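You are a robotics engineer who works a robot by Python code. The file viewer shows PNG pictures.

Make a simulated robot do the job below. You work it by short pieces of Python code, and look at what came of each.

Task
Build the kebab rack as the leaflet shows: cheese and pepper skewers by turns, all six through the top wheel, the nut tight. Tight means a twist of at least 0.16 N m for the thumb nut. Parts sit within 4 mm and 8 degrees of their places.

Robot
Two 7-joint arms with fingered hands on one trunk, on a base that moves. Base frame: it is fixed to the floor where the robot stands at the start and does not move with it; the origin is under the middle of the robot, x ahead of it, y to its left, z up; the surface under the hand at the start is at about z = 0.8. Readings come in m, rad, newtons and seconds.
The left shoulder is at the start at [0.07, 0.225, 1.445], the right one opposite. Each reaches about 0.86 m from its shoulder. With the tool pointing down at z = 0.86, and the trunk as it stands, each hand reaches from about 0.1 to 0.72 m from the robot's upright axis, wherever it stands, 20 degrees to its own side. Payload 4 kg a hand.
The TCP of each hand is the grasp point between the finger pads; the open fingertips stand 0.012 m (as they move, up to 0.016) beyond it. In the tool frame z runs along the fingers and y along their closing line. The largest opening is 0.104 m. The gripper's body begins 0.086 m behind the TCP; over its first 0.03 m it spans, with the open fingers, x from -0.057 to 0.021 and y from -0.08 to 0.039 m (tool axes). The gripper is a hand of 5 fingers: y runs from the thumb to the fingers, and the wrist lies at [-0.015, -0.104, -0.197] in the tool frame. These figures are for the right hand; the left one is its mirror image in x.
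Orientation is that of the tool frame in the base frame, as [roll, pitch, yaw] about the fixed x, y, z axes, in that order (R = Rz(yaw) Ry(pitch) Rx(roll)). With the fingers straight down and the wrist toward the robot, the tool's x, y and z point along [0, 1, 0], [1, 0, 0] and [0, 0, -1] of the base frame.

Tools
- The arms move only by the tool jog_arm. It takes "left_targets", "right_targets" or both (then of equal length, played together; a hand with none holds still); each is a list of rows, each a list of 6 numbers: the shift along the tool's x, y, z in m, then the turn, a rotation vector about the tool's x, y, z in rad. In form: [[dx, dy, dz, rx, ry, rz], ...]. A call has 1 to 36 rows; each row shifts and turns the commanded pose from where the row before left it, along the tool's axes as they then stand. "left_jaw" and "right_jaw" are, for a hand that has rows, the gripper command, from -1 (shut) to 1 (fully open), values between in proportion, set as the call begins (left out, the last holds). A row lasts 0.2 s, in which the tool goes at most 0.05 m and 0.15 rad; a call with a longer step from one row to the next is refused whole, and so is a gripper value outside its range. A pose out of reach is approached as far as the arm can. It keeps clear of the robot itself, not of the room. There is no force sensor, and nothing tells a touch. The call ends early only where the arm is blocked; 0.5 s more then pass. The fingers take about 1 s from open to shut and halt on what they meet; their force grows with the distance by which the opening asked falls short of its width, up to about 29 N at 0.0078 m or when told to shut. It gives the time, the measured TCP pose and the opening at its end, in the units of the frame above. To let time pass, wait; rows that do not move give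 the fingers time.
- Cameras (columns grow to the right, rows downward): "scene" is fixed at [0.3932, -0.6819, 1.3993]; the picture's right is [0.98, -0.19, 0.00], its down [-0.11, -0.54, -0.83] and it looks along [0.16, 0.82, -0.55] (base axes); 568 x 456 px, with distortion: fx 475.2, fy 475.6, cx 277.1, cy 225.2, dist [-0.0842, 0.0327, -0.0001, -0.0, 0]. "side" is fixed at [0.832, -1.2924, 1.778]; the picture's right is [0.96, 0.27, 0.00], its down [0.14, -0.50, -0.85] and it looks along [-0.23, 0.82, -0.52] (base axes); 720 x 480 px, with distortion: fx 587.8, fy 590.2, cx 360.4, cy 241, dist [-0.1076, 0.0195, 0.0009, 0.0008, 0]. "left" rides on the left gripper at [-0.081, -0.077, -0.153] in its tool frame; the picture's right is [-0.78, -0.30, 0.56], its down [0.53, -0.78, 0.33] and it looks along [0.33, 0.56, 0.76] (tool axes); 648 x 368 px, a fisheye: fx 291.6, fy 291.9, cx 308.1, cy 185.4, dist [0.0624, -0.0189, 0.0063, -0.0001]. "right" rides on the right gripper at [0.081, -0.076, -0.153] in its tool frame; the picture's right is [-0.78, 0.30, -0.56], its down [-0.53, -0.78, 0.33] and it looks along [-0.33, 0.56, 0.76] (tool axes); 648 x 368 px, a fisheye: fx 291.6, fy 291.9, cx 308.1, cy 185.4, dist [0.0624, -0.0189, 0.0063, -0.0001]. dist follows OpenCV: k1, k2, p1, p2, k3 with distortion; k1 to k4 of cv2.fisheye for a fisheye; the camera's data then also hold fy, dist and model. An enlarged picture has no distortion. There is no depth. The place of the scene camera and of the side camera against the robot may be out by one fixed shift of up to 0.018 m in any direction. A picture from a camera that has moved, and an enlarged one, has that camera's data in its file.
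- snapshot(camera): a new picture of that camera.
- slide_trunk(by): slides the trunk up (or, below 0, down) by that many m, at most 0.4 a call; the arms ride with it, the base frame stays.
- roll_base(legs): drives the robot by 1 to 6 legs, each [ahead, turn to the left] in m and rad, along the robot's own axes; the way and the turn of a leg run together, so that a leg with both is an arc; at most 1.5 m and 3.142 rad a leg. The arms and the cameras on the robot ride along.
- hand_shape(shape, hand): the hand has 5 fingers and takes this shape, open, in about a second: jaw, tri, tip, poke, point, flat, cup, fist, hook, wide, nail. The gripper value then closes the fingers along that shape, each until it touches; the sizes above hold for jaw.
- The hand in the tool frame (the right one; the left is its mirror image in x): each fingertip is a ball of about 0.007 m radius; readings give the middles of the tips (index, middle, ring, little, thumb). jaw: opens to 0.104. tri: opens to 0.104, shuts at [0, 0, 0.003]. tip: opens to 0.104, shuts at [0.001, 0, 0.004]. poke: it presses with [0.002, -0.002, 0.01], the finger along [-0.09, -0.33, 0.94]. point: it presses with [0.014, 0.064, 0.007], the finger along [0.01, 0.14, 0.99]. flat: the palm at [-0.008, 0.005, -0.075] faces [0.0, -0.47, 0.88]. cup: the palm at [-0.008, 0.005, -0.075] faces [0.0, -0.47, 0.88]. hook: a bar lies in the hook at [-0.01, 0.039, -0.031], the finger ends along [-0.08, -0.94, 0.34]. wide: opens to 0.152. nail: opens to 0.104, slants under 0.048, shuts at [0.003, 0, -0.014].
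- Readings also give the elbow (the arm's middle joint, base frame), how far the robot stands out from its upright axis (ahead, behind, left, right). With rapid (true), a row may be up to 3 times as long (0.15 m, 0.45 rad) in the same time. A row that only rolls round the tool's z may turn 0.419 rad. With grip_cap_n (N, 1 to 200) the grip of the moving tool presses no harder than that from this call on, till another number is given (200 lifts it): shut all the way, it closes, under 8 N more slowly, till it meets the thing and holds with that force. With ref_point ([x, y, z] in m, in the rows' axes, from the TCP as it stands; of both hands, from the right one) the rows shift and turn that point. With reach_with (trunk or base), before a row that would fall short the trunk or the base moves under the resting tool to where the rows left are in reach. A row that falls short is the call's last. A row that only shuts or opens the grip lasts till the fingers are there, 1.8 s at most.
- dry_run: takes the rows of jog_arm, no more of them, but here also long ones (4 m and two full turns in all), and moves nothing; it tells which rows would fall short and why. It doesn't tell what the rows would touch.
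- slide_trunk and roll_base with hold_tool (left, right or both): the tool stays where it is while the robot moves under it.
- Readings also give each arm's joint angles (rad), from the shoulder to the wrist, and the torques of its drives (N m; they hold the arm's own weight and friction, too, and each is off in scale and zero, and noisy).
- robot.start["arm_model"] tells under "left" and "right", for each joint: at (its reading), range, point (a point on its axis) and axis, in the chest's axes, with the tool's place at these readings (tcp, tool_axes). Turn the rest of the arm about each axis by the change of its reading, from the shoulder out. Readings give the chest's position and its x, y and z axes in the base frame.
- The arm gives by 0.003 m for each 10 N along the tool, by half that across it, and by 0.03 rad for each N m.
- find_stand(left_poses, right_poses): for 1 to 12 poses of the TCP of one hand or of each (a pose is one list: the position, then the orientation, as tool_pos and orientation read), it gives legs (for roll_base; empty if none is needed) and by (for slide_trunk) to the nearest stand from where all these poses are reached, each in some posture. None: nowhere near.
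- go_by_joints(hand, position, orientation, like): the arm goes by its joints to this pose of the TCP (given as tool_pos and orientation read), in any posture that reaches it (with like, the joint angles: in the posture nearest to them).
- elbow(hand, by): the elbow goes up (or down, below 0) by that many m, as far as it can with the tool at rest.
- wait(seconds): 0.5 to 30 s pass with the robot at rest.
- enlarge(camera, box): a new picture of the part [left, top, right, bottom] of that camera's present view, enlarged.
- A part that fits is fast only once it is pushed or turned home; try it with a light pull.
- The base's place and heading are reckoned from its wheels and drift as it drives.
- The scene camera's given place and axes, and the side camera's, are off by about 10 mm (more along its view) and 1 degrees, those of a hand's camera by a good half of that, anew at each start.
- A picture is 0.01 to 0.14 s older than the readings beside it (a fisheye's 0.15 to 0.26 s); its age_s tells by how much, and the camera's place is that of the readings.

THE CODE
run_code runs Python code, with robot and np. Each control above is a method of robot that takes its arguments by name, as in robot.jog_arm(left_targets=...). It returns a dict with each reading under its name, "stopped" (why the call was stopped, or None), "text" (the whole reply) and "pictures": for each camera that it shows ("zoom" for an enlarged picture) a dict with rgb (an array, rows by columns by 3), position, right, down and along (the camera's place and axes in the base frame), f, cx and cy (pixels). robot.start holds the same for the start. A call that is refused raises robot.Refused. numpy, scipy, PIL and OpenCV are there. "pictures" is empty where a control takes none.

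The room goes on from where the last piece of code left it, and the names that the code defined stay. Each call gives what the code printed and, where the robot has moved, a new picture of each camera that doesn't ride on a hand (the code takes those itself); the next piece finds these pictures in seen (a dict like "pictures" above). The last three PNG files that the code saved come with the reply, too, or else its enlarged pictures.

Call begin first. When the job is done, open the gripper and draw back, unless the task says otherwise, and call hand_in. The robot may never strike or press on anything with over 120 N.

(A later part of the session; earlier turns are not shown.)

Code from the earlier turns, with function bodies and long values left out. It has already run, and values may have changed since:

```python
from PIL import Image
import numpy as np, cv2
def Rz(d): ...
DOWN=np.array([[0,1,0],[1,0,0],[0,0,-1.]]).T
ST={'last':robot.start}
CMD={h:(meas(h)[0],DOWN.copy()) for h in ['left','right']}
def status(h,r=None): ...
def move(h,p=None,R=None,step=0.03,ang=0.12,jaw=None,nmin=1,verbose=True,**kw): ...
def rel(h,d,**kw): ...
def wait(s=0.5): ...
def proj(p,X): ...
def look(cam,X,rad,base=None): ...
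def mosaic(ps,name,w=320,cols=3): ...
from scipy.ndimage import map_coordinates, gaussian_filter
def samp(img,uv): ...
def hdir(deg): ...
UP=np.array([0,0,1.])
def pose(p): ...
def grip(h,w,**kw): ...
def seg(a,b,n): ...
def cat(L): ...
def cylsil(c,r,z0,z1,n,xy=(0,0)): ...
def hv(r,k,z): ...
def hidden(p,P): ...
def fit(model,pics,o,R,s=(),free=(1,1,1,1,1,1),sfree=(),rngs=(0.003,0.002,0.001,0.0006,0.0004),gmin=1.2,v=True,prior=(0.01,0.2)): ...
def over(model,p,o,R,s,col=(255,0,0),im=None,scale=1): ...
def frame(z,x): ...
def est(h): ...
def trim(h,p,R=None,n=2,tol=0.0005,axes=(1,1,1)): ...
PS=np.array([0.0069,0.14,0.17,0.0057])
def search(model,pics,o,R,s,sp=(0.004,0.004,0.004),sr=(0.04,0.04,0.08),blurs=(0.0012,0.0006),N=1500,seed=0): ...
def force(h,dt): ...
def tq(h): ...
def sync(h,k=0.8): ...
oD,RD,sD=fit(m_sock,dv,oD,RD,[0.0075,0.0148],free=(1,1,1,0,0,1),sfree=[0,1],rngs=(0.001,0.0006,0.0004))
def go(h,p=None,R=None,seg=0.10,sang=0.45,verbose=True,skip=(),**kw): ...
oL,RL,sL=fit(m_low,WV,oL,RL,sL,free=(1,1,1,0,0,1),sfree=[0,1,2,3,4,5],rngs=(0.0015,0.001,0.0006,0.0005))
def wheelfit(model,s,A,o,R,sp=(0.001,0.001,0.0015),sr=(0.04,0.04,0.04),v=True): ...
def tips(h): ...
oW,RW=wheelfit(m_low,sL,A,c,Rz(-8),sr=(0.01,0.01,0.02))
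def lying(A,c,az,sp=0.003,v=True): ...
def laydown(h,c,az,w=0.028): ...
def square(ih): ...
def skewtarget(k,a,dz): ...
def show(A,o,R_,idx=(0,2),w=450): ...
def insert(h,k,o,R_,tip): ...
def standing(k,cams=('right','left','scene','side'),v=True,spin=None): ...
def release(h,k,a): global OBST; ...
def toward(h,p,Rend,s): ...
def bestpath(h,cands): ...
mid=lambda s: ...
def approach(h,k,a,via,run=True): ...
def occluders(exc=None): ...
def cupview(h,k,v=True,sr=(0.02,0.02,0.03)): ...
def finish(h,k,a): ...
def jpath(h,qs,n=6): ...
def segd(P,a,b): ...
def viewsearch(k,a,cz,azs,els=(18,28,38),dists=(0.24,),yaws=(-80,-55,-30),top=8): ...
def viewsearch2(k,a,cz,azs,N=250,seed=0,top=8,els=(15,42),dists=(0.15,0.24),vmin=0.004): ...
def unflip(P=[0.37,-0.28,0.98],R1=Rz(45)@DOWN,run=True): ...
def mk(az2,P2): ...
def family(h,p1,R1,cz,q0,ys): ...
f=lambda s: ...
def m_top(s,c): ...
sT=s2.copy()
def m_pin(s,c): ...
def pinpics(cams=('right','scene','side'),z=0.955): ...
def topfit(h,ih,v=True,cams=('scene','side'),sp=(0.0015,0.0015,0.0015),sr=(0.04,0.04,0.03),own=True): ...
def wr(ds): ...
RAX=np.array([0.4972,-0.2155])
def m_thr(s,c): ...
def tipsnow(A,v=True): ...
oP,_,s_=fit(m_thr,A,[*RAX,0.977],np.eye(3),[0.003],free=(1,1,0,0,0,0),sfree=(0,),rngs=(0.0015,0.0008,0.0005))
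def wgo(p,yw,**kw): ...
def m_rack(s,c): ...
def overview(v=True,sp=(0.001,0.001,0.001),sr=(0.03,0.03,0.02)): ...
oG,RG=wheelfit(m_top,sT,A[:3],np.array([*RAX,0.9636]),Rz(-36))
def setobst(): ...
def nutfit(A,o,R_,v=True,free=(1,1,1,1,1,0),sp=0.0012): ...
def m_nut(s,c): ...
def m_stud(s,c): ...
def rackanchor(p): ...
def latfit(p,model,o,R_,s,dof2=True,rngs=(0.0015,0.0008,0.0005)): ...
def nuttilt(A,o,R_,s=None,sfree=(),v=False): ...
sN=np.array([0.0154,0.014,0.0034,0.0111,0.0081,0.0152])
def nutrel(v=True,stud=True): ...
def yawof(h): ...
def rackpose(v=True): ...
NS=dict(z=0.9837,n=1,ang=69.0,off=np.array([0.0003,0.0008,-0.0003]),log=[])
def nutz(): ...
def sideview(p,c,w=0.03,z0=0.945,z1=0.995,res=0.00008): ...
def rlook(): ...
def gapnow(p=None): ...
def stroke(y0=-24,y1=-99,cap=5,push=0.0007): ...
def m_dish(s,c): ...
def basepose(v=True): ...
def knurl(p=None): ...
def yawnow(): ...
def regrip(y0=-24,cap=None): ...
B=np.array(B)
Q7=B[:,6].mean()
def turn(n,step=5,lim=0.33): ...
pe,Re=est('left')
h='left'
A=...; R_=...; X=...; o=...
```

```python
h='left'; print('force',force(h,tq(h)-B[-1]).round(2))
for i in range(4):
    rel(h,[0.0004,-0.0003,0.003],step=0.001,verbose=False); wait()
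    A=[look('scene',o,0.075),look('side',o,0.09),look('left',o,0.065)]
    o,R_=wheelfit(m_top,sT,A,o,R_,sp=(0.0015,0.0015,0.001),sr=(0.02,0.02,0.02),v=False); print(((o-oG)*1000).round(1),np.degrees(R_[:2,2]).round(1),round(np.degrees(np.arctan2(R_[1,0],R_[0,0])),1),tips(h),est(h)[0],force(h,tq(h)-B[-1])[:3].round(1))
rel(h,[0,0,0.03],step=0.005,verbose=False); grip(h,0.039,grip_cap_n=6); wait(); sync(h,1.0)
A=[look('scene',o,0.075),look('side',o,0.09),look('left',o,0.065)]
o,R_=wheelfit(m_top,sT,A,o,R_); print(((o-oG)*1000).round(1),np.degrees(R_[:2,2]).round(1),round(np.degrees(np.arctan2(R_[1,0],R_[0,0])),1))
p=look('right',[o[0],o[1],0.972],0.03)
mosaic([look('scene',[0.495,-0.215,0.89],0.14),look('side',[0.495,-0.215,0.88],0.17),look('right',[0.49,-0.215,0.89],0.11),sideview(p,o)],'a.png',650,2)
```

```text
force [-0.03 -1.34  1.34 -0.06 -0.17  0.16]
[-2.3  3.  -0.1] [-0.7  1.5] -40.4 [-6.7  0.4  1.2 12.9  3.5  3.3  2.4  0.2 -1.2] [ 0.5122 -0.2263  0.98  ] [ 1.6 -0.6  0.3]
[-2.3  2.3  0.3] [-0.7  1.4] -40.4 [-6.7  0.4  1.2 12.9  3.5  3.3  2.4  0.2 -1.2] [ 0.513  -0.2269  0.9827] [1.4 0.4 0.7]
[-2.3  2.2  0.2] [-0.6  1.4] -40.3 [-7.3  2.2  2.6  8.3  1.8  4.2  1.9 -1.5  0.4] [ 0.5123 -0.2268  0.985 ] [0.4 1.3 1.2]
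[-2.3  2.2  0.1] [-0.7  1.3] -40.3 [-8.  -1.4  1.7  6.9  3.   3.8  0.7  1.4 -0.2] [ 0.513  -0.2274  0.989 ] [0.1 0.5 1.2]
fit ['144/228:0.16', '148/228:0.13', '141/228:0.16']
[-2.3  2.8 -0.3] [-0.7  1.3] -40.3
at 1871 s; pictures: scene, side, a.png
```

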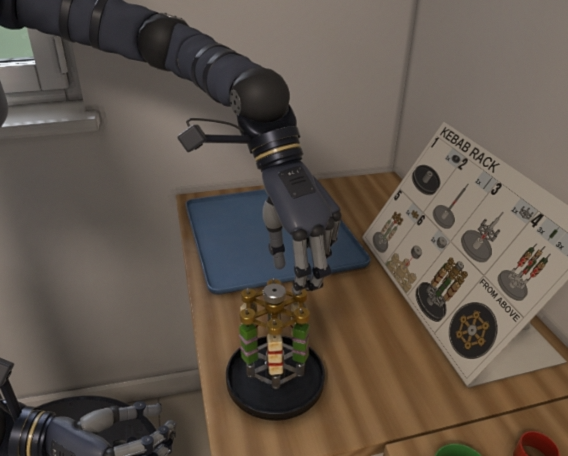

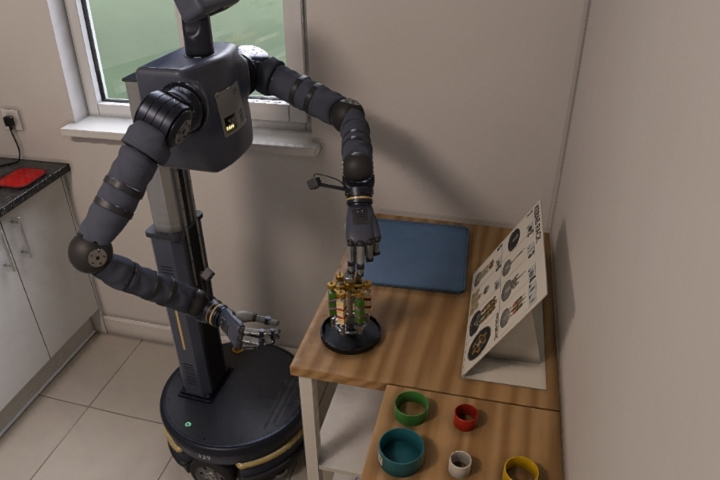

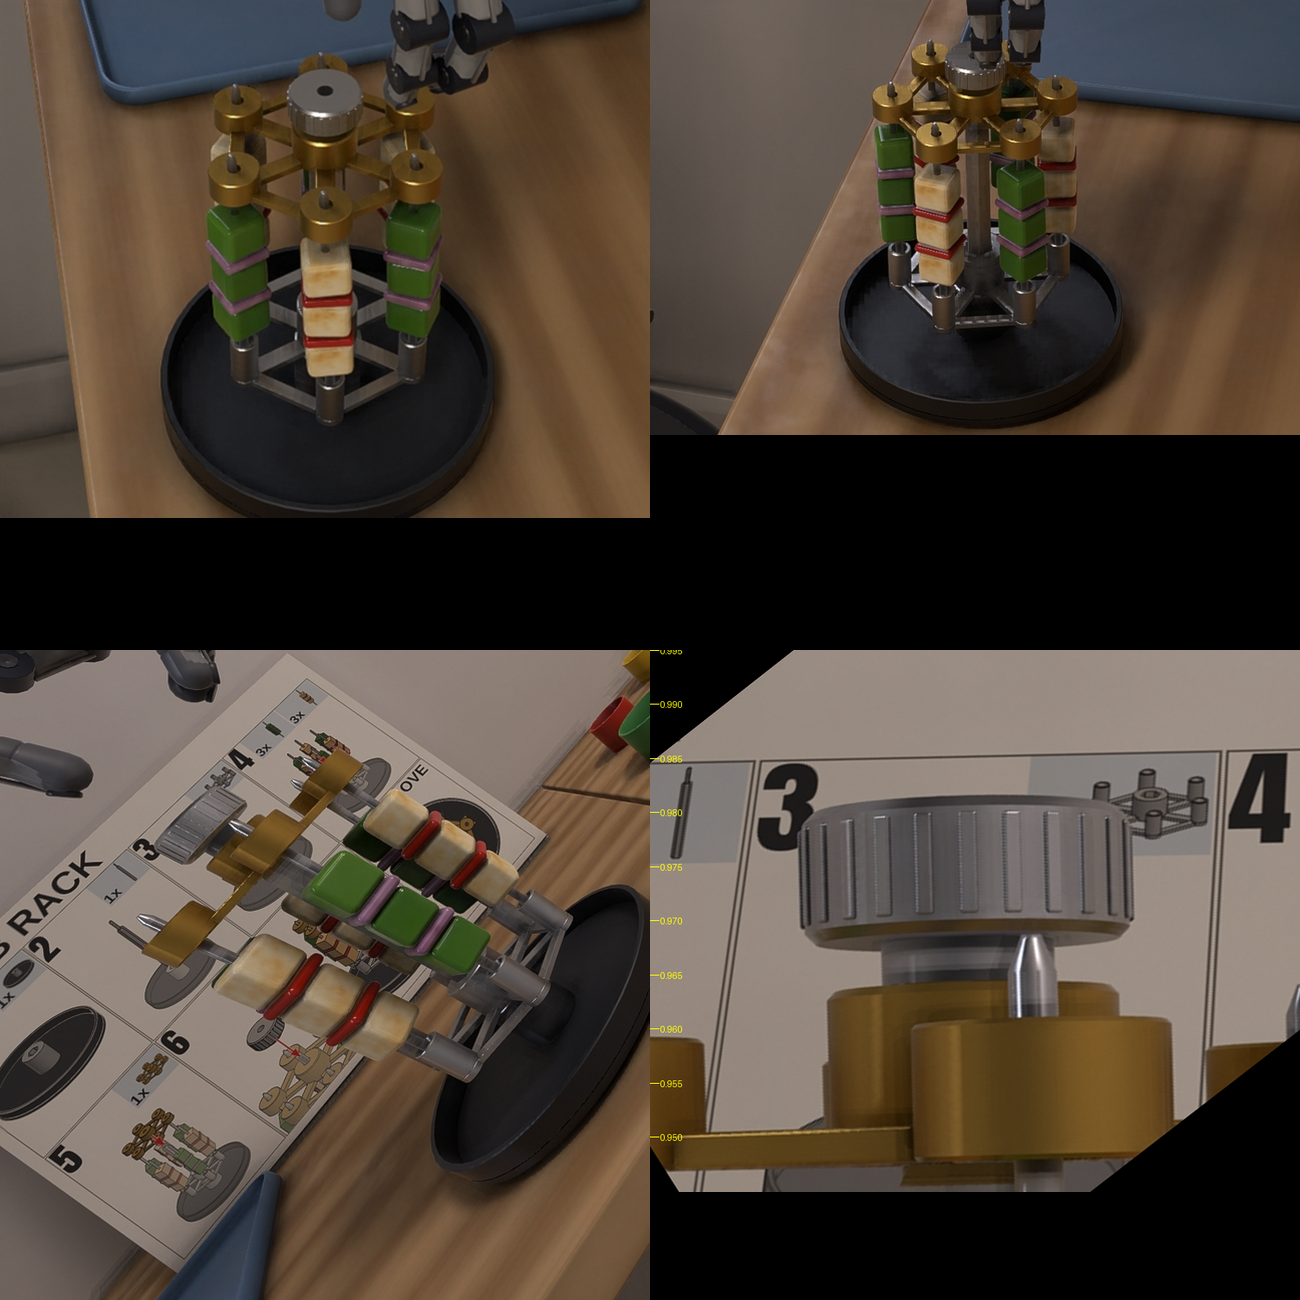

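```python
oG2=o.copy(); RG2=R_.copy()
go('right',[0.375,-0.268,0.866],step=0.01); wait()
p=look('right',[o[0],o[1],0.968],0.022); print(pose(p)[0])
sideview(p,o,w=0.022,z0=0.942,z1=0.985,res=0.00005).save('a.png')
A=[look('scene',oD-[0,0,0.015],0.105),look('side',oD-[0,0,0.015],0.13)]
for q in A: q['hands']=q['hands']+[occluders()]
od,_,sd=fit(m_dish,A,[oD[0],oD[1],0.822],np.eye(3),[0.075,0.072,-0.02],free=(1,1,1,0,0,0),sfree=(0,2),rngs=(0.003,0.0015,0.0008,0.0005)); print(od,sd)
mosaic([over(m_dish,q,od,np.eye(3),sd) for q in A],'b.png',700,2)
```

```text
right t=1872.7 p=[ 0.3761 -0.2678  0.8661] err_mm=[1.1 0.2 0.1] rot_deg=[-0.39 -0.33  0.22] w=0.0232 q=[-0.38  0.71 -0.75  1.72  1.63  1.07  0.49] elbow [-0.009, -0.4314, 1.0832] out [0.58, 0.27, 0.308, 0.512]
[ 0.23   -0.259   0.9664]
fit ['97/110:0.06', '73/110:0.13']
[ 0.4966 -0.2151  0.819 ] [ 0.076   0.072  -0.0154]
at 1873 s; pictures: scene, side, a.png, b.png
```

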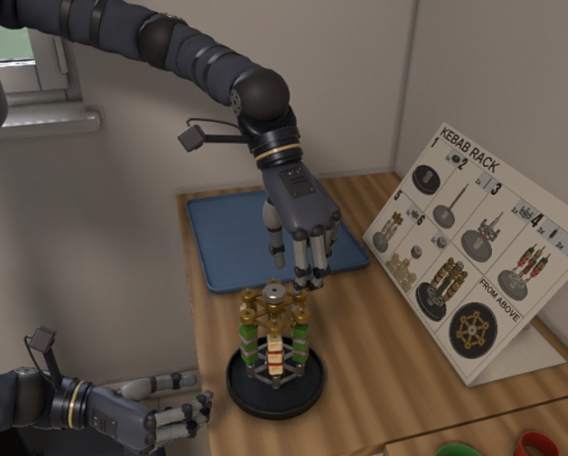

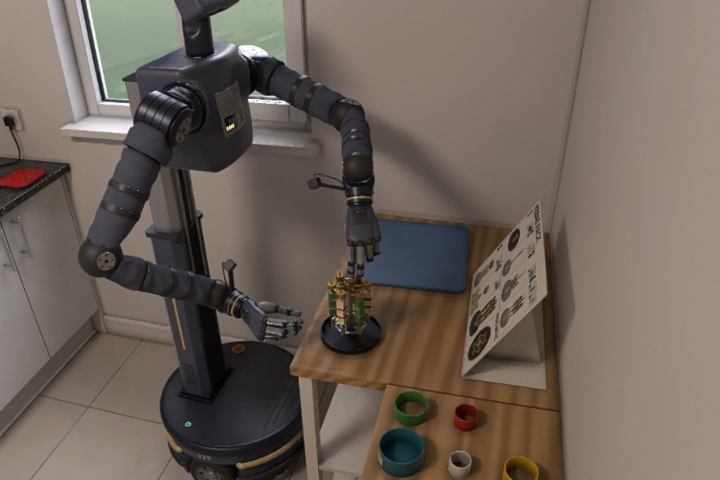

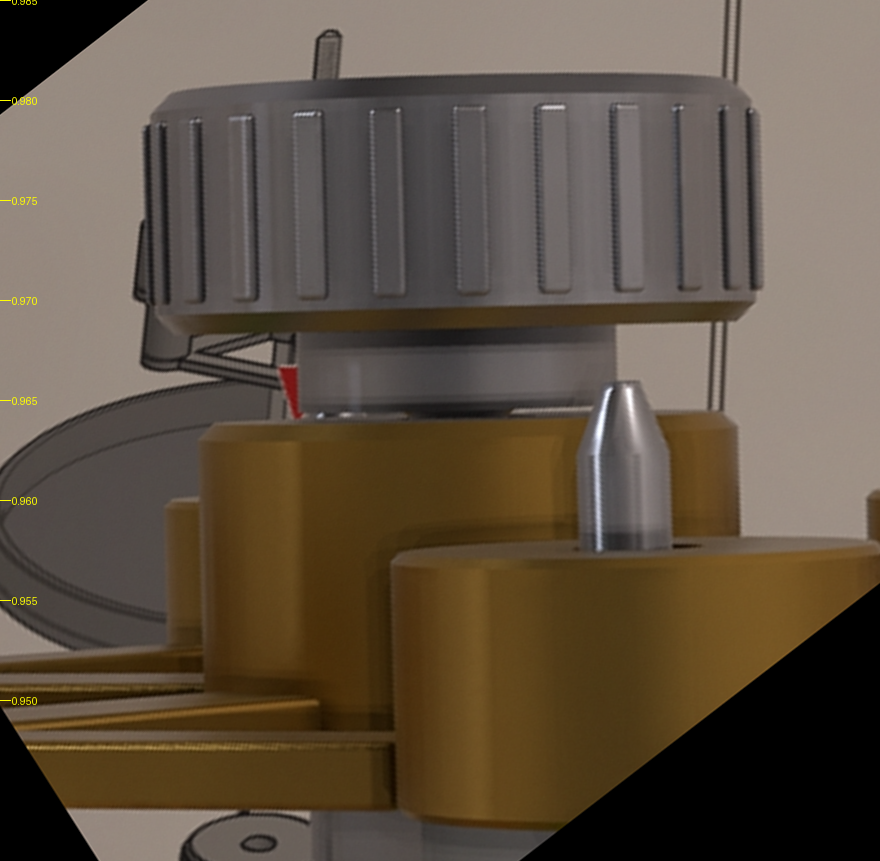

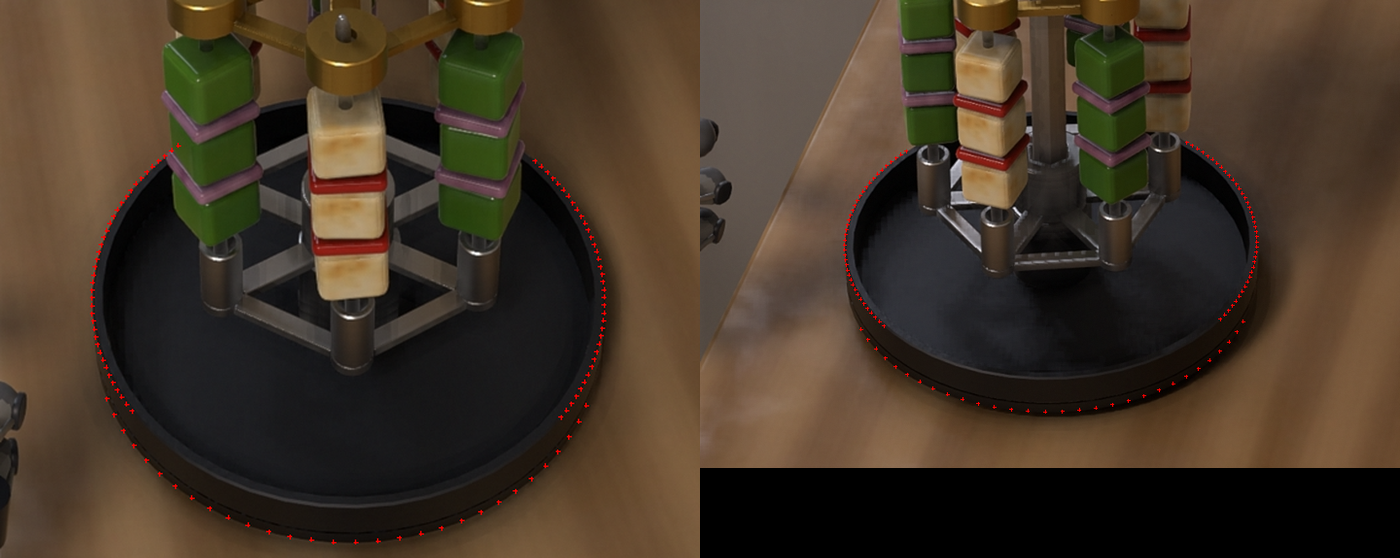

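```python
h='left'; sN[5]=0.016; NS['z']=0.9798
def nutnow(v=True,cams=('scene','side','right')):
    c=np.array([oP[0],oP[1],NS['z']]); A=[look(k,c-[0,0,0.007],{'side':0.045,'scene':0.035}.get(k,0.03)) for k in cams]
    o,_=search(m_nut,A,c,np.eye(3),sN,sp=(0.002,0.002,0.0003),sr=(0,0,0),N=500); o,_,_=fit(m_nut,A,o,np.eye(3),sN,free=(1,1,1,0,0,0),rngs=(0.001,0.0006),v=False,prior=(0.003,0.2))
    if v: print('nut from dish axis',((o-od)[:2]*1000).round(1),'z',round(o[2],4))
    oP[:2]=o[:2]; return o
oP[:2]=oG2[:2]; on=nutnow()
grip(h,0.009,grip_cap_n=25); wait(); print(tips(h))
Rp=Rz(-32)@DOWN; P=np.array([on[0],on[1],NS['z']+0.0115])-0.0016*Rp[:,1]
go(h,P+[0,0,0.012],Rp,step=0.008,sang=0.3); trim(h,P+[0,0,0.008],Rp,n=3); rel(h,[0,0,-0.005],step=0.002,verbose=False); trim(h,P+[0,0,0.003],Rp,n=2,tol=0.0006)
T0=tq(h); K0=knurl()
def state(tag=''):
    F=force(h,tq(h)-T0); pe=est(h)[0]; k,s=knurl()
    print(tag,f"yaw {yawnow():.1f} hand {((pe-P)*1000).round(1)} F {F[:3].round(1)} M {F[3:].round(2)} q7 twist {-(tq(h)[6]-Q7)/0.88:.2f} knurl {k:.1f} ({s:.2f})",tips(h)); return F
for i in range(8):
    rel(h,[0,0,-0.002],verbose=False); wait(); F=state()
    if F[2]>14: break
nutnow(); mosaic([sideview(rlook(),oP,z0=0.955,z1=1.005),look('left',[*oP[:2],0.98],0.035),look('scene',[*oP[:2],0.98],0.04)],'a.png',550,3)
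```

```text
nut from dish axis [-1.7  3.4] z 0.9806
[ -9.   10.9   3.5   9.2  10.6   4.4  -0.6 -13.2   3.6]
left t=1877.5 p=[ 0.4936 -0.2103  1.004 ] err_mm=[0.1 0.6 0.7] rot_deg=[-0.21  0.31 -0.99] w=0.0105 q=[ 1.22 -0.11 -1.57  1.38  0.68 -1.18  1.05] elbow [0.3772, 0.169, 1.2171] out [0.548, 0.27, 0.308, 0.512]
trim left left over mm [-1.4  0.7  0.6]
trim left left over mm [ 0.5  0.7 -1.5]
 yaw -32.2 hand [ 0.1 -2.1  2.6] F [-0.  -0.9 -0.4] M [ 0.12 -0.07  0.13] q7 twist 0.05 knurl -1.1 (0.21) [ -9.   10.9   3.5   9.2  10.6   4.4  -0.6 -13.2   3.6]
 yaw -32.3 hand [-1.3 -0.4  1.3] F [ 1.2 -1.9  2.3] M [0.24 0.18 0.03] q7 twist 0.03 knurl -1.9 (0.21) [ -9.   10.9   3.5   9.2  10.6   4.4  -0.9 -13.    3.2]
 yaw -32.2 hand [-0.3 -2.2  1.5] F [ 0.5 -0.3  5.1] M [-0.09  0.03 -0.01] q7 twist 0.11 knurl 1.2 (0.20) [ -9.   10.9   3.5   9.2  10.6   4.4  -0.9 -13.    3.2]
 yaw -32.3 hand [-0.3 -3.5  1.5] F [ 1.3 -1.7  9.1] M [0.19 0.21 0.03] q7 twist 0.13 knurl -2.0 (0.24) [ -8.2  11.1   3.8   8.6  12.3   4.   -0.9 -13.    3.2]
 yaw -32.3 hand [-0.2 -3.8  1.4] F [ 0.8 -1.2 11.1] M [0.01 0.06 0.04] q7 twist 0.20 knurl -2.0 (0.24) [ -8.6  11.2   3.5   8.6  12.3   4.   -0.9 -13.    3.2]
 yaw -32.3 hand [ 0.2 -3.9 -0.1] F [ 0.4 -1.3 14.7] M [-0.12 -0.05  0.01] q7 twist 0.26 knurl 7.5 (0.14) [ -8.5  11.9   3.3   9.3  10.5   2.7  -0.9 -13.    3.2]
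nut from dish axis [-1.   0.9] z 0.981
at 1892 s; pictures: scene, side, a.png
```

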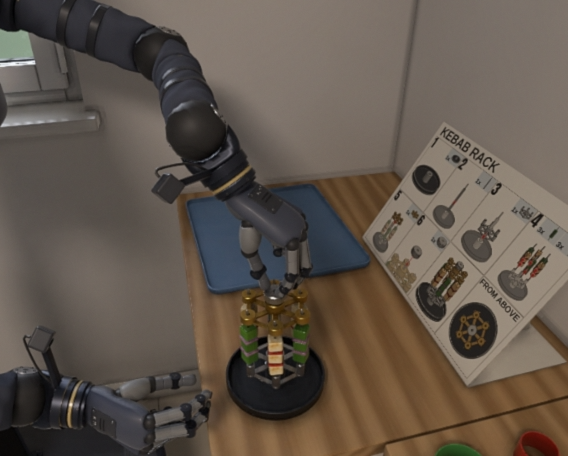

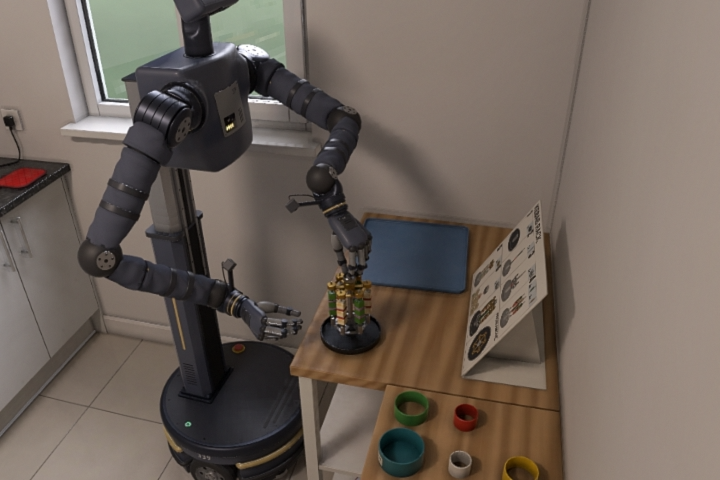

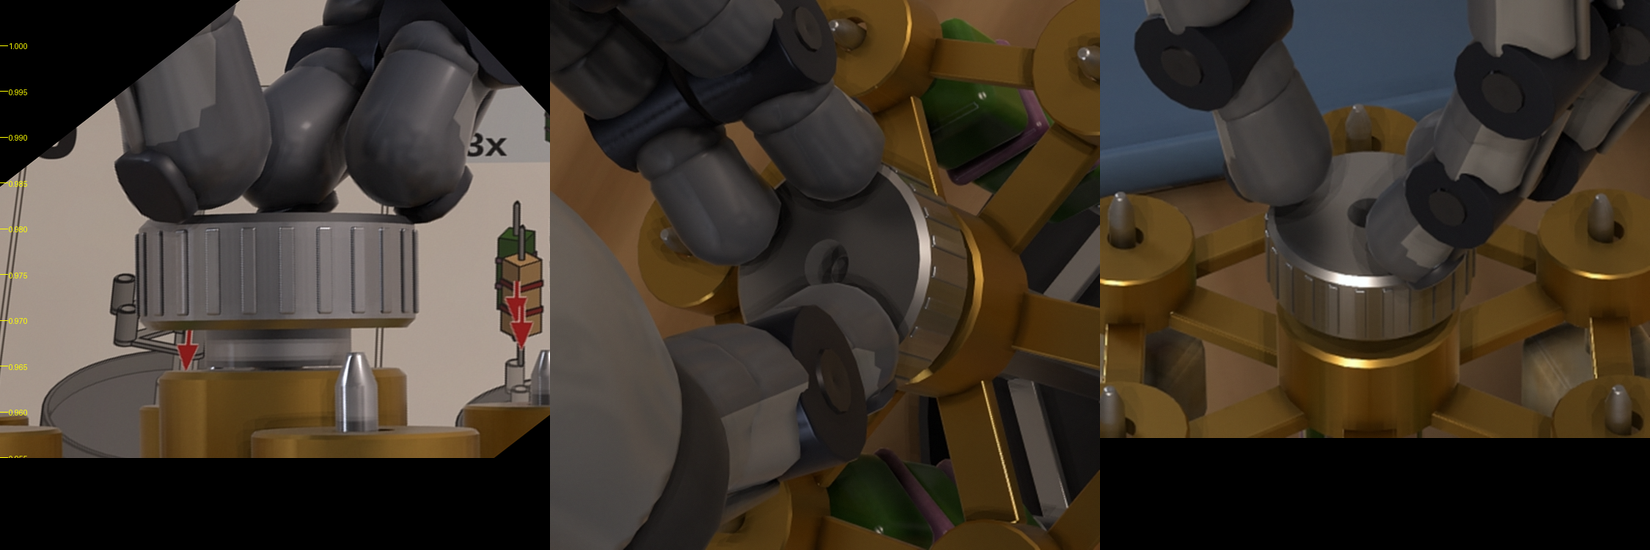

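```python
def knurl(p=None,dbg=False):
    "angle of a knurl ridge (mod 15 deg) from the low camera"
    p=p or rlook(); c=np.array([oP[0],oP[1],NS['z']]); oc=pose(p)[0]; d=(c-oc)*[1,1,0]; d/=np.linalg.norm(d); u=np.cross(UP,d); G=gaussian_filter(p['rgb'].astype(float),(0.7,0.7,0))
    us=np.arange(-0.022,0.022,0.00005)
    def prof(z0,z1):
        Z=np.linspace(z0,z1,14); V=samp(G,proj(p,(c*[1,1,0]+us[:,None,None]*u+Z[None,:,None]*UP).reshape(-1,3))).reshape(len(us),14,3); return np.median(np.linalg.norm(np.gradient(V,axis=0),axis=2),1)
    gh=np.sqrt(prof(0.972,0.978)); gc=np.sqrt(prof(0.9658,0.9678)); ss=np.arange(-0.005,0.005,0.00005); f=lambda g,x:np.interp(x,us,g)
    sc=f(gh,ss-0.01535)+f(gh,ss+0.01535)+1.5*(f(gc,ss-0.008)+f(gc,ss+0.008)); c=c+u*ss[np.argmax(sc)]
    a0=np.degrees(np.arctan2(*(oc-c)[1::-1])); az=a0+np.arange(-45,45,0.1); Z=np.linspace(0.972,0.9775,12)
    P=c*[1,1,0]+0.0152*np.c_[np.cos(np.radians(az)),np.sin(np.radians(az)),0*az][:,None]+Z[None,:,None]*UP
    V=samp(G,proj(p,P.reshape(-1,3))).reshape(len(az),12,3).mean(2); ok=~hidden(p,P.reshape(-1,3)).reshape(len(az),12).all(1)
    m=V.mean(1); g=np.sqrt(np.abs(m-gaussian_filter(m,12))/(m+10))*ok; ph=np.arange(0,15,0.1)
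    S=np.array([(g*(np.exp(-((az-x-2.9+7.5)%15-7.5)**2/0.8)+np.exp(-((az-x+2.9+7.5)%15-7.5)**2/0.8))).sum() for x in ph])
    return ph[np.argmax(S)],S.max()/np.median(S)
print(knurl(),knurl())
def press(Ft,n=14):
    for i in range(n):
        F=force(h,tq(h)-T0)
        if F[2]>Ft-1.5: break
        pe=est(h)[0]; e=(od-oP)[:2]; rel(h,[0.3*e[0]+0.0001*F[0],0.3*e[1]+0.0001*F[1],-0.0025],verbose=False); wait(); nutnow(False); state()
press(28); nutnow()
mosaic([sideview(rlook(),oP,z0=0.955,z1=1.005),look('left',[*oP[:2],0.98],0.035),look('scene',[*oP[:2],0.98],0.04)],'a.png',550,3)
```

```text
(np.float64(12.9), np.float64(1.625043866555429)) (np.float64(12.9), np.float64(1.6328467844347119))
 yaw -32.3 hand [ 0.9 -4.5  1.1] F [ 1.6 -2.2 19.3] M [0.07 0.16 0.  ] q7 twist 0.29 knurl 13.4 (1.65) [ -9.2  10.9   3.7   9.   11.9   3.9  -0.9 -13.    3.2]
 yaw -32.4 hand [ 0.7 -3.2  0.6] F [ 2.  -1.9 22.2] M [ 0.08  0.24 -0.03] q7 twist 0.30 knurl 13.5 (1.66) [ -9.2  10.9   3.7   8.9  11.2   2.4  -0.9 -13.    3.2]
 yaw -32.4 hand [ 0.9 -3.1  0.8] F [ 1.6 -1.1 26.5] M [-0.07  0.11 -0.11] q7 twist 0.28 knurl 13.8 (1.65) [ -9.2  10.9   3.7   9.7  11.2   4.3  -0.9 -13.    3.2]
 yaw -32.5 hand [ 0.9 -6.3  1. ] F [ 3.3 -1.9 31.9] M [ 0.    0.32 -0.16] q7 twist 0.34 knurl 13.9 (1.66) [ -8.8  11.3   5.1   9.   11.7   4.   -0.9 -13.    3.2]
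nut from dish axis [ 0.1 -1.2] z 0.9797
at 1896 s; pictures: scene, side, a.png
```

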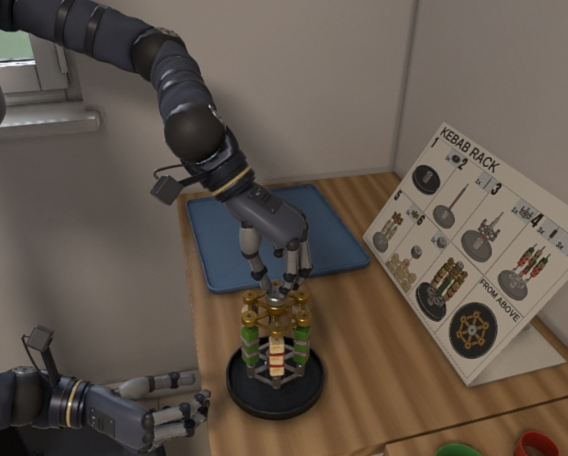

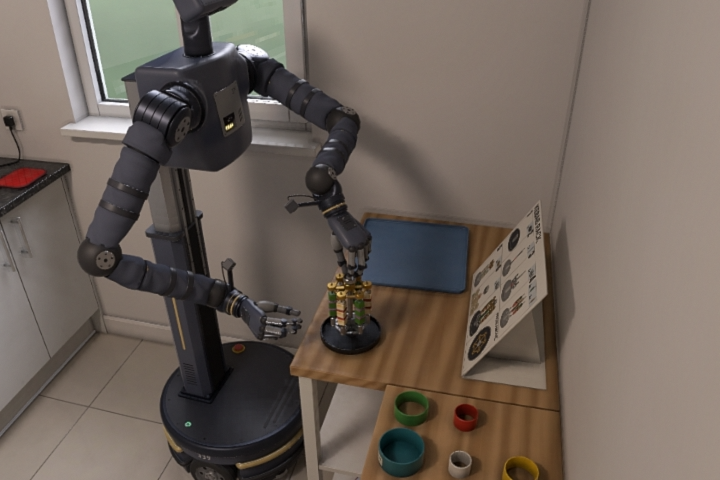

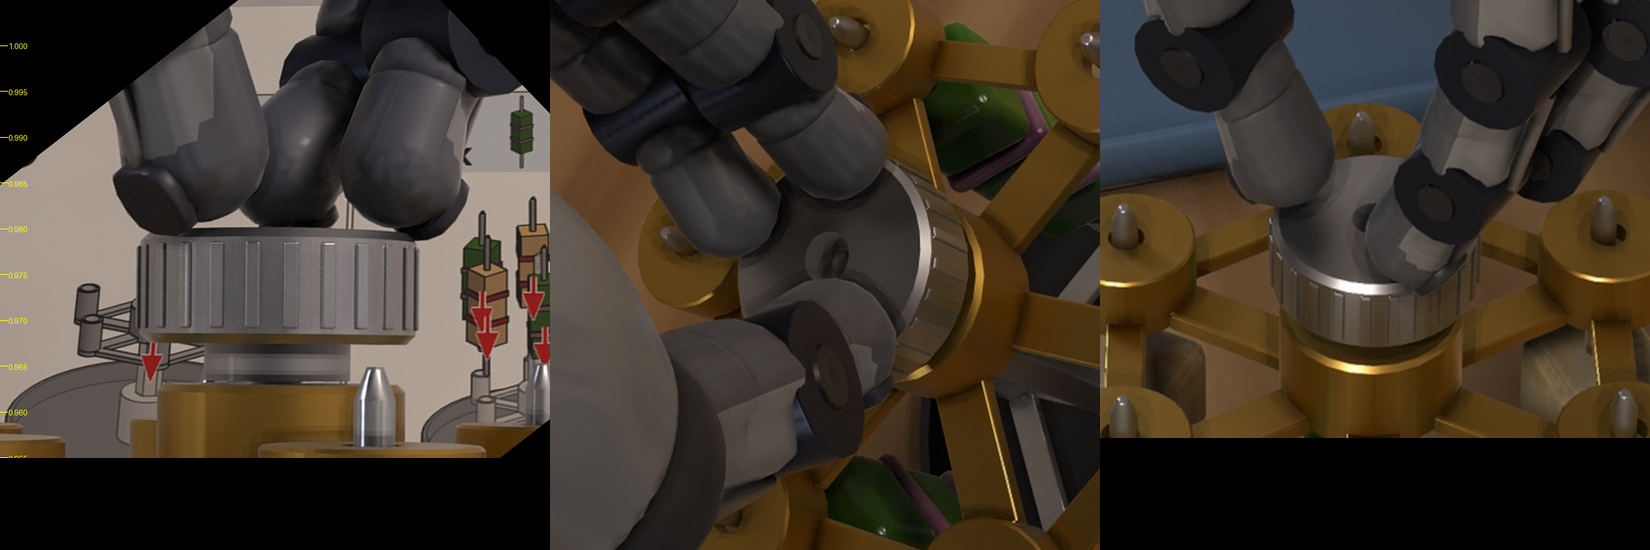

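```python
oG[:2]=oP[:2]; RG=Rz(-40)
def twist(n,step=4,lim=0.3):
    global RG
    k0=knurl()[0]; kk=0; y0=yawnow(); M0=np.mean([force(h,tq(h)-T0)[5]]); Ms=[]
    for i in range(n):
        pc,Rc=CMD[h]; cc=pc+0.0016*Rc[:,1]; move(h,cc+Rz(-step)@(pc-cc),Rz(-step)@Rc,verbose=False,nmin=1); t1=tq(h); wait(); t2=tq(h)
        yw=yawnow(); i0=np.clip((-24-yw)/5-1,0,7); base=np.array([np.polyval(np.polyfit(np.arange(8),B[:,j],1),(-24.7-yw)/5-1) for j in range(7)])
        F=force(h,(t1+t2)/2-base); on=nutnow(False); k,s=knurl(); kk+=(k-k0+10)%15-10; k0=k
        oG[:2]=on[:2]; _,RG,_=rackpose(False); RG=frame(UP,RG[:,0]); tp=tips(h); Ms.append(F[5])
        print(f"hand {yw-y0:6.1f} nut {kk:6.1f} ({s:.2f}) top wheel {np.degrees(np.arctan2(RG[1,0],RG[0,0])):.1f} off axis {((on-od)[:2]*1000).round(1)} F {F[:3].round(1)} M {F[3:].round(2)} q7 {t1[6]:.2f} {t2[6]:.2f}",tp)
        if abs(tp[6])>5 or np.hypot(*F[:2])>12 or np.hypot(*(on-od)[:2])>0.005 or est(h)[0][2]<NS['z']+0.008: print('halt'); break
    return kk
print('start q7',tq(h)[6]); twist(6)
mosaic([sideview(rlook(),oP,z0=0.955,z1=1.005),look('left',[*oP[:2],0.98],0.035),look('scene',[*oP[:2],0.98],0.04)],'a.png',550,3)
```

```text
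start q7 -0.24
hand   -3.8 nut    0.1 (1.64) top wheel -39.8 off axis [ 0.1 -0.7] F [ 0.6 -1.6 29.9] M [ 0.05 -0.1   0.08] q7 -0.31 -0.25 [ -9.   11.7   3.7   9.3  10.7   4.   -0.9 -13.    3.2]
hand   -7.5 nut   -0.5 (1.64) top wheel -40.5 off axis [-1.1 -1.2] F [ 0.3 -0.7 29.3] M [-0.    0.03  0.12] q7 -0.33 -0.38 [ -7.9  12.3   2.3   8.5   7.9   1.6   0.6 -11.8   1.6]
hand  -11.5 nut   -1.5 (1.64) top wheel -41.5 off axis [-1.5 -1.3] F [ 0.6  0.  29.1] M [-0.2   0.08  0.03] q7 -0.38 -0.33 [ -7.9  12.3   2.3   8.8   7.9   2.5  -1.  -12.    2.5]
hand  -15.5 nut   -2.8 (1.62) top wheel -42.7 off axis [-1.9 -1.5] F [ 0.8 -0.4 28.8] M [0.12 0.2  0.06] q7 -0.35 -0.26 [ -7.9  12.3   2.3   9.    8.8   2.4  -2.2 -12.3   2.9]
hand  -19.5 nut   -3.6 (1.65) top wheel -43.6 off axis [-1.6 -1.4] F [-0.4  1.1 29.2] M [-0.24 -0.24  0.25] q7 -0.37 -0.37 [ -8.4  12.    5.1   8.7   8.3   3.4  -2.9 -11.8   3.1]
hand  -23.6 nut   -4.6 (1.69) top wheel -44.1 off axis [-1.4 -1.2] F [-0.2 -0.4 28.2] M [ 0.01 -0.1   0.25] q7 -0.38 -0.36 [ -8.   12.3   3.2   8.7   8.3   3.4  -2.9 -11.8   3.1]
at 1903 s; pictures: scene, side, a.png
```

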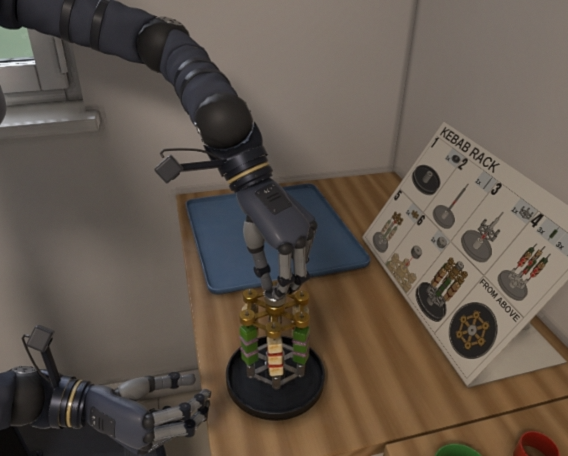

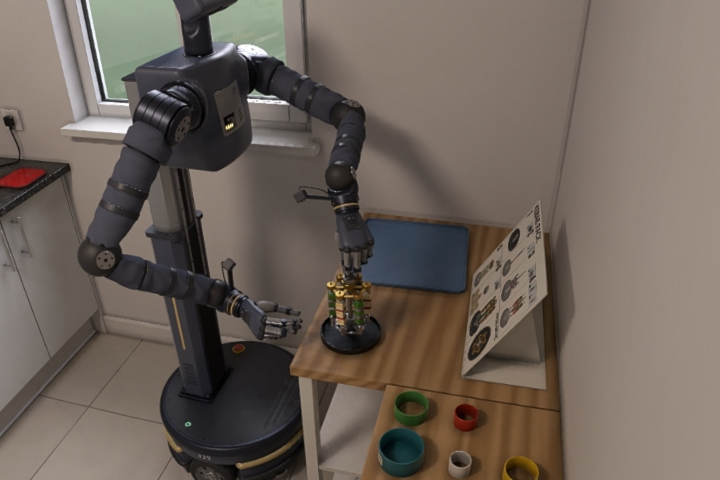

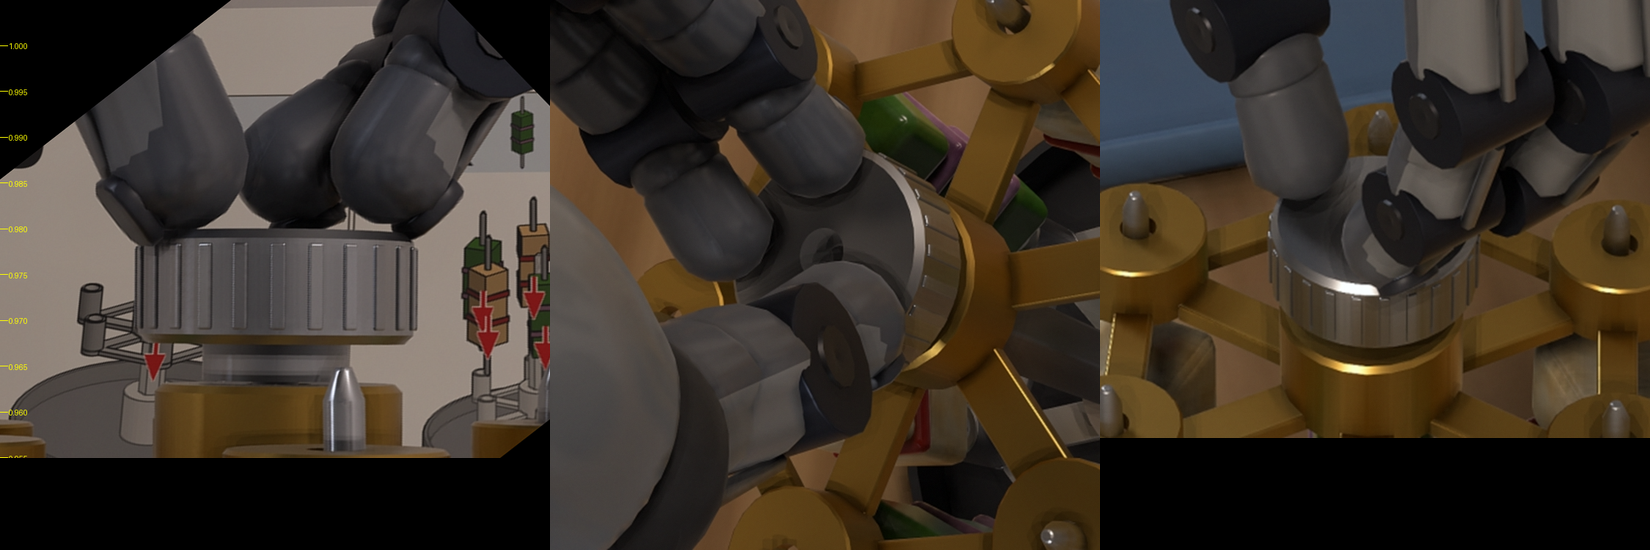

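```python
def m_cups(s,c):
    "origin: lower hub top; x to a hex corner; cup walls and feet"
    c=np.array(c); L=[]
    for k in range(6):
        xy=hv(sL[2],k+.5,0)[:2]; L+=cylsil(c,sL[3],-0.017,-0.003,8,xy)
    return cat(L)
def m_hex(s,c):
    "origin: on the post's axis; its six edges"
    c=np.array(c); L=[]
    for k in range(6):
        v=hv(s[0],k,0)
        if v[:2]@c[:2]/np.linalg.norm(v)/np.linalg.norm(c[:2])>-0.5: L.append(seg(v+[0,0,-0.035],v+[0,0,0.04],30))
    return cat(L)
print(sL,PS)
def yaws(v=True,show=False):
    A=[look('scene',oW,0.075),look('side',oW,0.09),look('right',oW,0.06)]; A=[a for a in A if a is not None]
    occ=occluders()
    for p in A: p['hands']=p['hands']+[occ]
    o,R_=search(m_cups,A[:2],oW,Rz(-10),[0],sp=(0.0007,0.0007,0),sr=(0,0,0.09),N=600); o,R_,_=fit(m_cups,A,o,R_,[0],free=(1,1,0,0,0,1),rngs=(0.001,0.0006),v=v)
    yl=np.degrees(np.arctan2(R_[1,0],R_[0,0])); c=np.array([(o[0]+oP[0])/2,(o[1]+oP[1])/2,0.905]); H=[look('side',c,0.07),look('scene',c,0.06),look('right',c,0.05)]
    print('lower wheel',((o-od)[:2]*1000).round(1),'yaw',round(yl,1),'-> cups at',round(yl+30,1))
    if show: mosaic([over(m_cups,p,o,R_,[0]) for p in A]+H,'a.png',600,3)
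    return o,R_,H
o,R_,H=yaws(show=True)
```

```text
[ 0.0073  0.0135  0.0418  0.0059  0.0018  0.0042 -0.025 ] [0.0069 0.14   0.17   0.0057]
fit ['38/96:0.17', '40/96:0.22', '51/96:0.20']
lower wheel [-0.4 -0.4] yaw -9.2 -> cups at 20.8
at 1903 s; pictures: a.png
```

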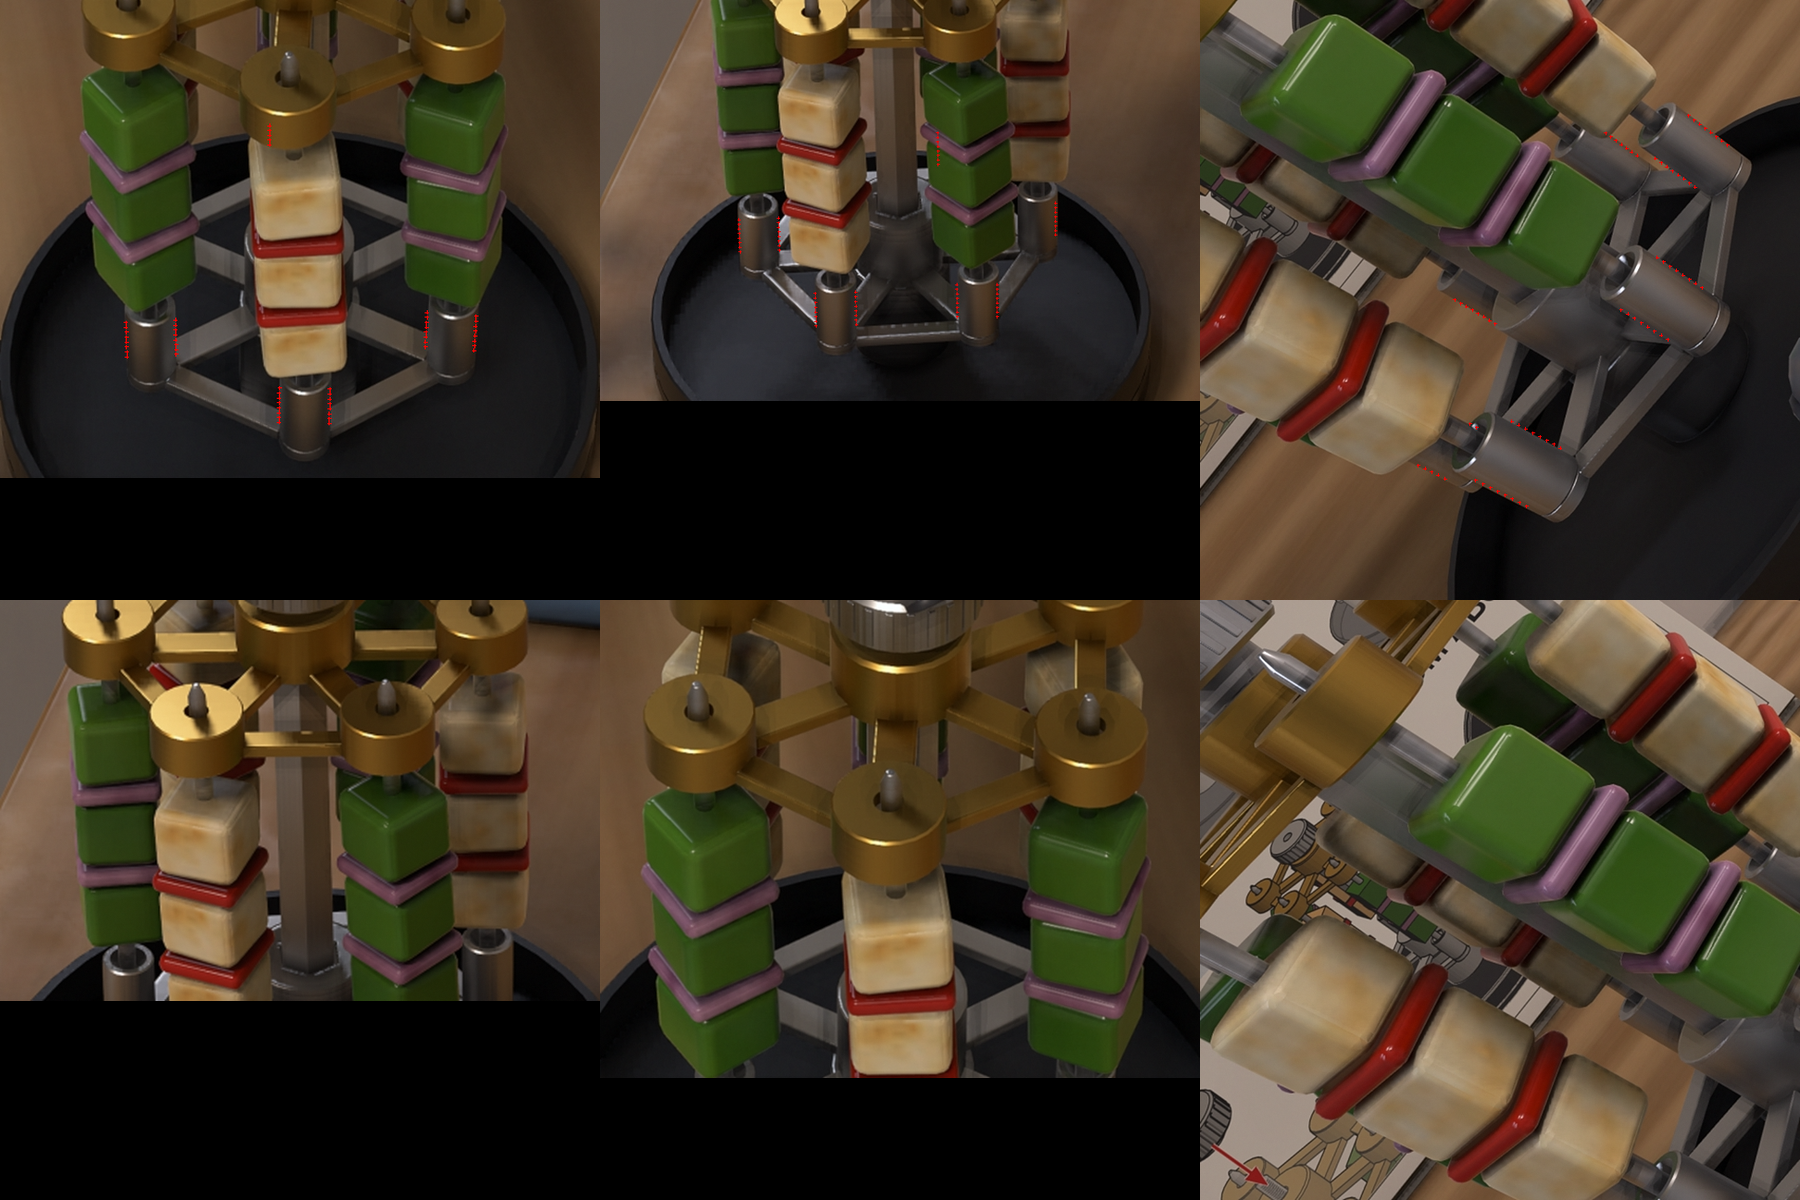

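```python
def postyaw(dbg=False):
    c=np.array([(od[0]+oP[0])/2,(od[1]+oP[1])/2,0.895]); p=look('side',c,0.04); oc=pose(p)[0]; d=(c-oc)*[1,1,0]; d/=np.linalg.norm(d); u=np.cross(UP,d); a0=np.degrees(np.arctan2(-d[1],-d[0]))
    us=np.arange(-0.012,0.012,0.00005); Z=np.linspace(0.875,0.912,40); ax=lambda z:np.array([*(od[:2]+(oP[:2]-od[:2])*(z-0.82)/0.16),z])
    P=np.array([ax(z)+us[:,None]*u for z in Z]); V=samp(gaussian_filter(p['rgb'].astype(float),(1,1,0)),proj(p,P.reshape(-1,3))).reshape(len(Z),len(us),3)
    g=np.linalg.norm(np.gradient(V.mean(0),axis=0),axis=1); g=np.sqrt(g); best=[]
    for y in np.arange(-30,15,0.25):
        az=np.radians(y+60*np.arange(6)); vis=np.cos(az-np.radians(a0))>-0.5; e=PS[0]*(np.c_[np.cos(az),np.sin(az)]@u[:2]); front=np.cos(az-np.radians(a0))>0.45
        E=np.r_[e.min(),e.max(),e[front&(e>e.min())&(e<e.max())]]
        for s in np.arange(-0.002,0.002,0.00005): best.append((np.interp(E+s,us,g).mean(),y,s))
    b=max(best)
    if dbg: Image.fromarray(V[::-1].astype('uint8')).resize((960,320)).save('a.png'); pk=[(round(us[i]*1000,2),round(g[i],2)) for i in range(1,len(g)-1) if g[i]>g[i-1] and g[i]>g[i+1] and g[i]>0.45]; print(a0,pk)
    return b[1],round(b[2]*1000,2)
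print(postyaw(True))
```

```text
-72.61185858495398 [(np.float64(-10.4), np.float64(0.6)), (np.float64(-9.5), np.float64(0.93)), (np.float64(-9.3), np.float64(0.97)), (np.float64(-8.8), np.float64(1.32)), (np.float64(-7.55), np.float64(1.86)), (np.float64(-6.05), np.float64(2.36)), (np.float64(-5.35), np.float64(0.48)), (np.float64(0.1), np.float64(1.82)), (np.float64(1.9), np.float64(0.46)), (np.float64(4.25), np.float64(0.46)), (np.float64(5.3), np.float64(0.49)), (np.float64(6.0), np.float64(1.5)), (np.float64(8.5), np.float64(0.98)), (np.float64(9.95), np.float64(2.05))]
(np.float64(-13.0), np.float64(-0.05))
at 1903 s; pictures: a.png
```

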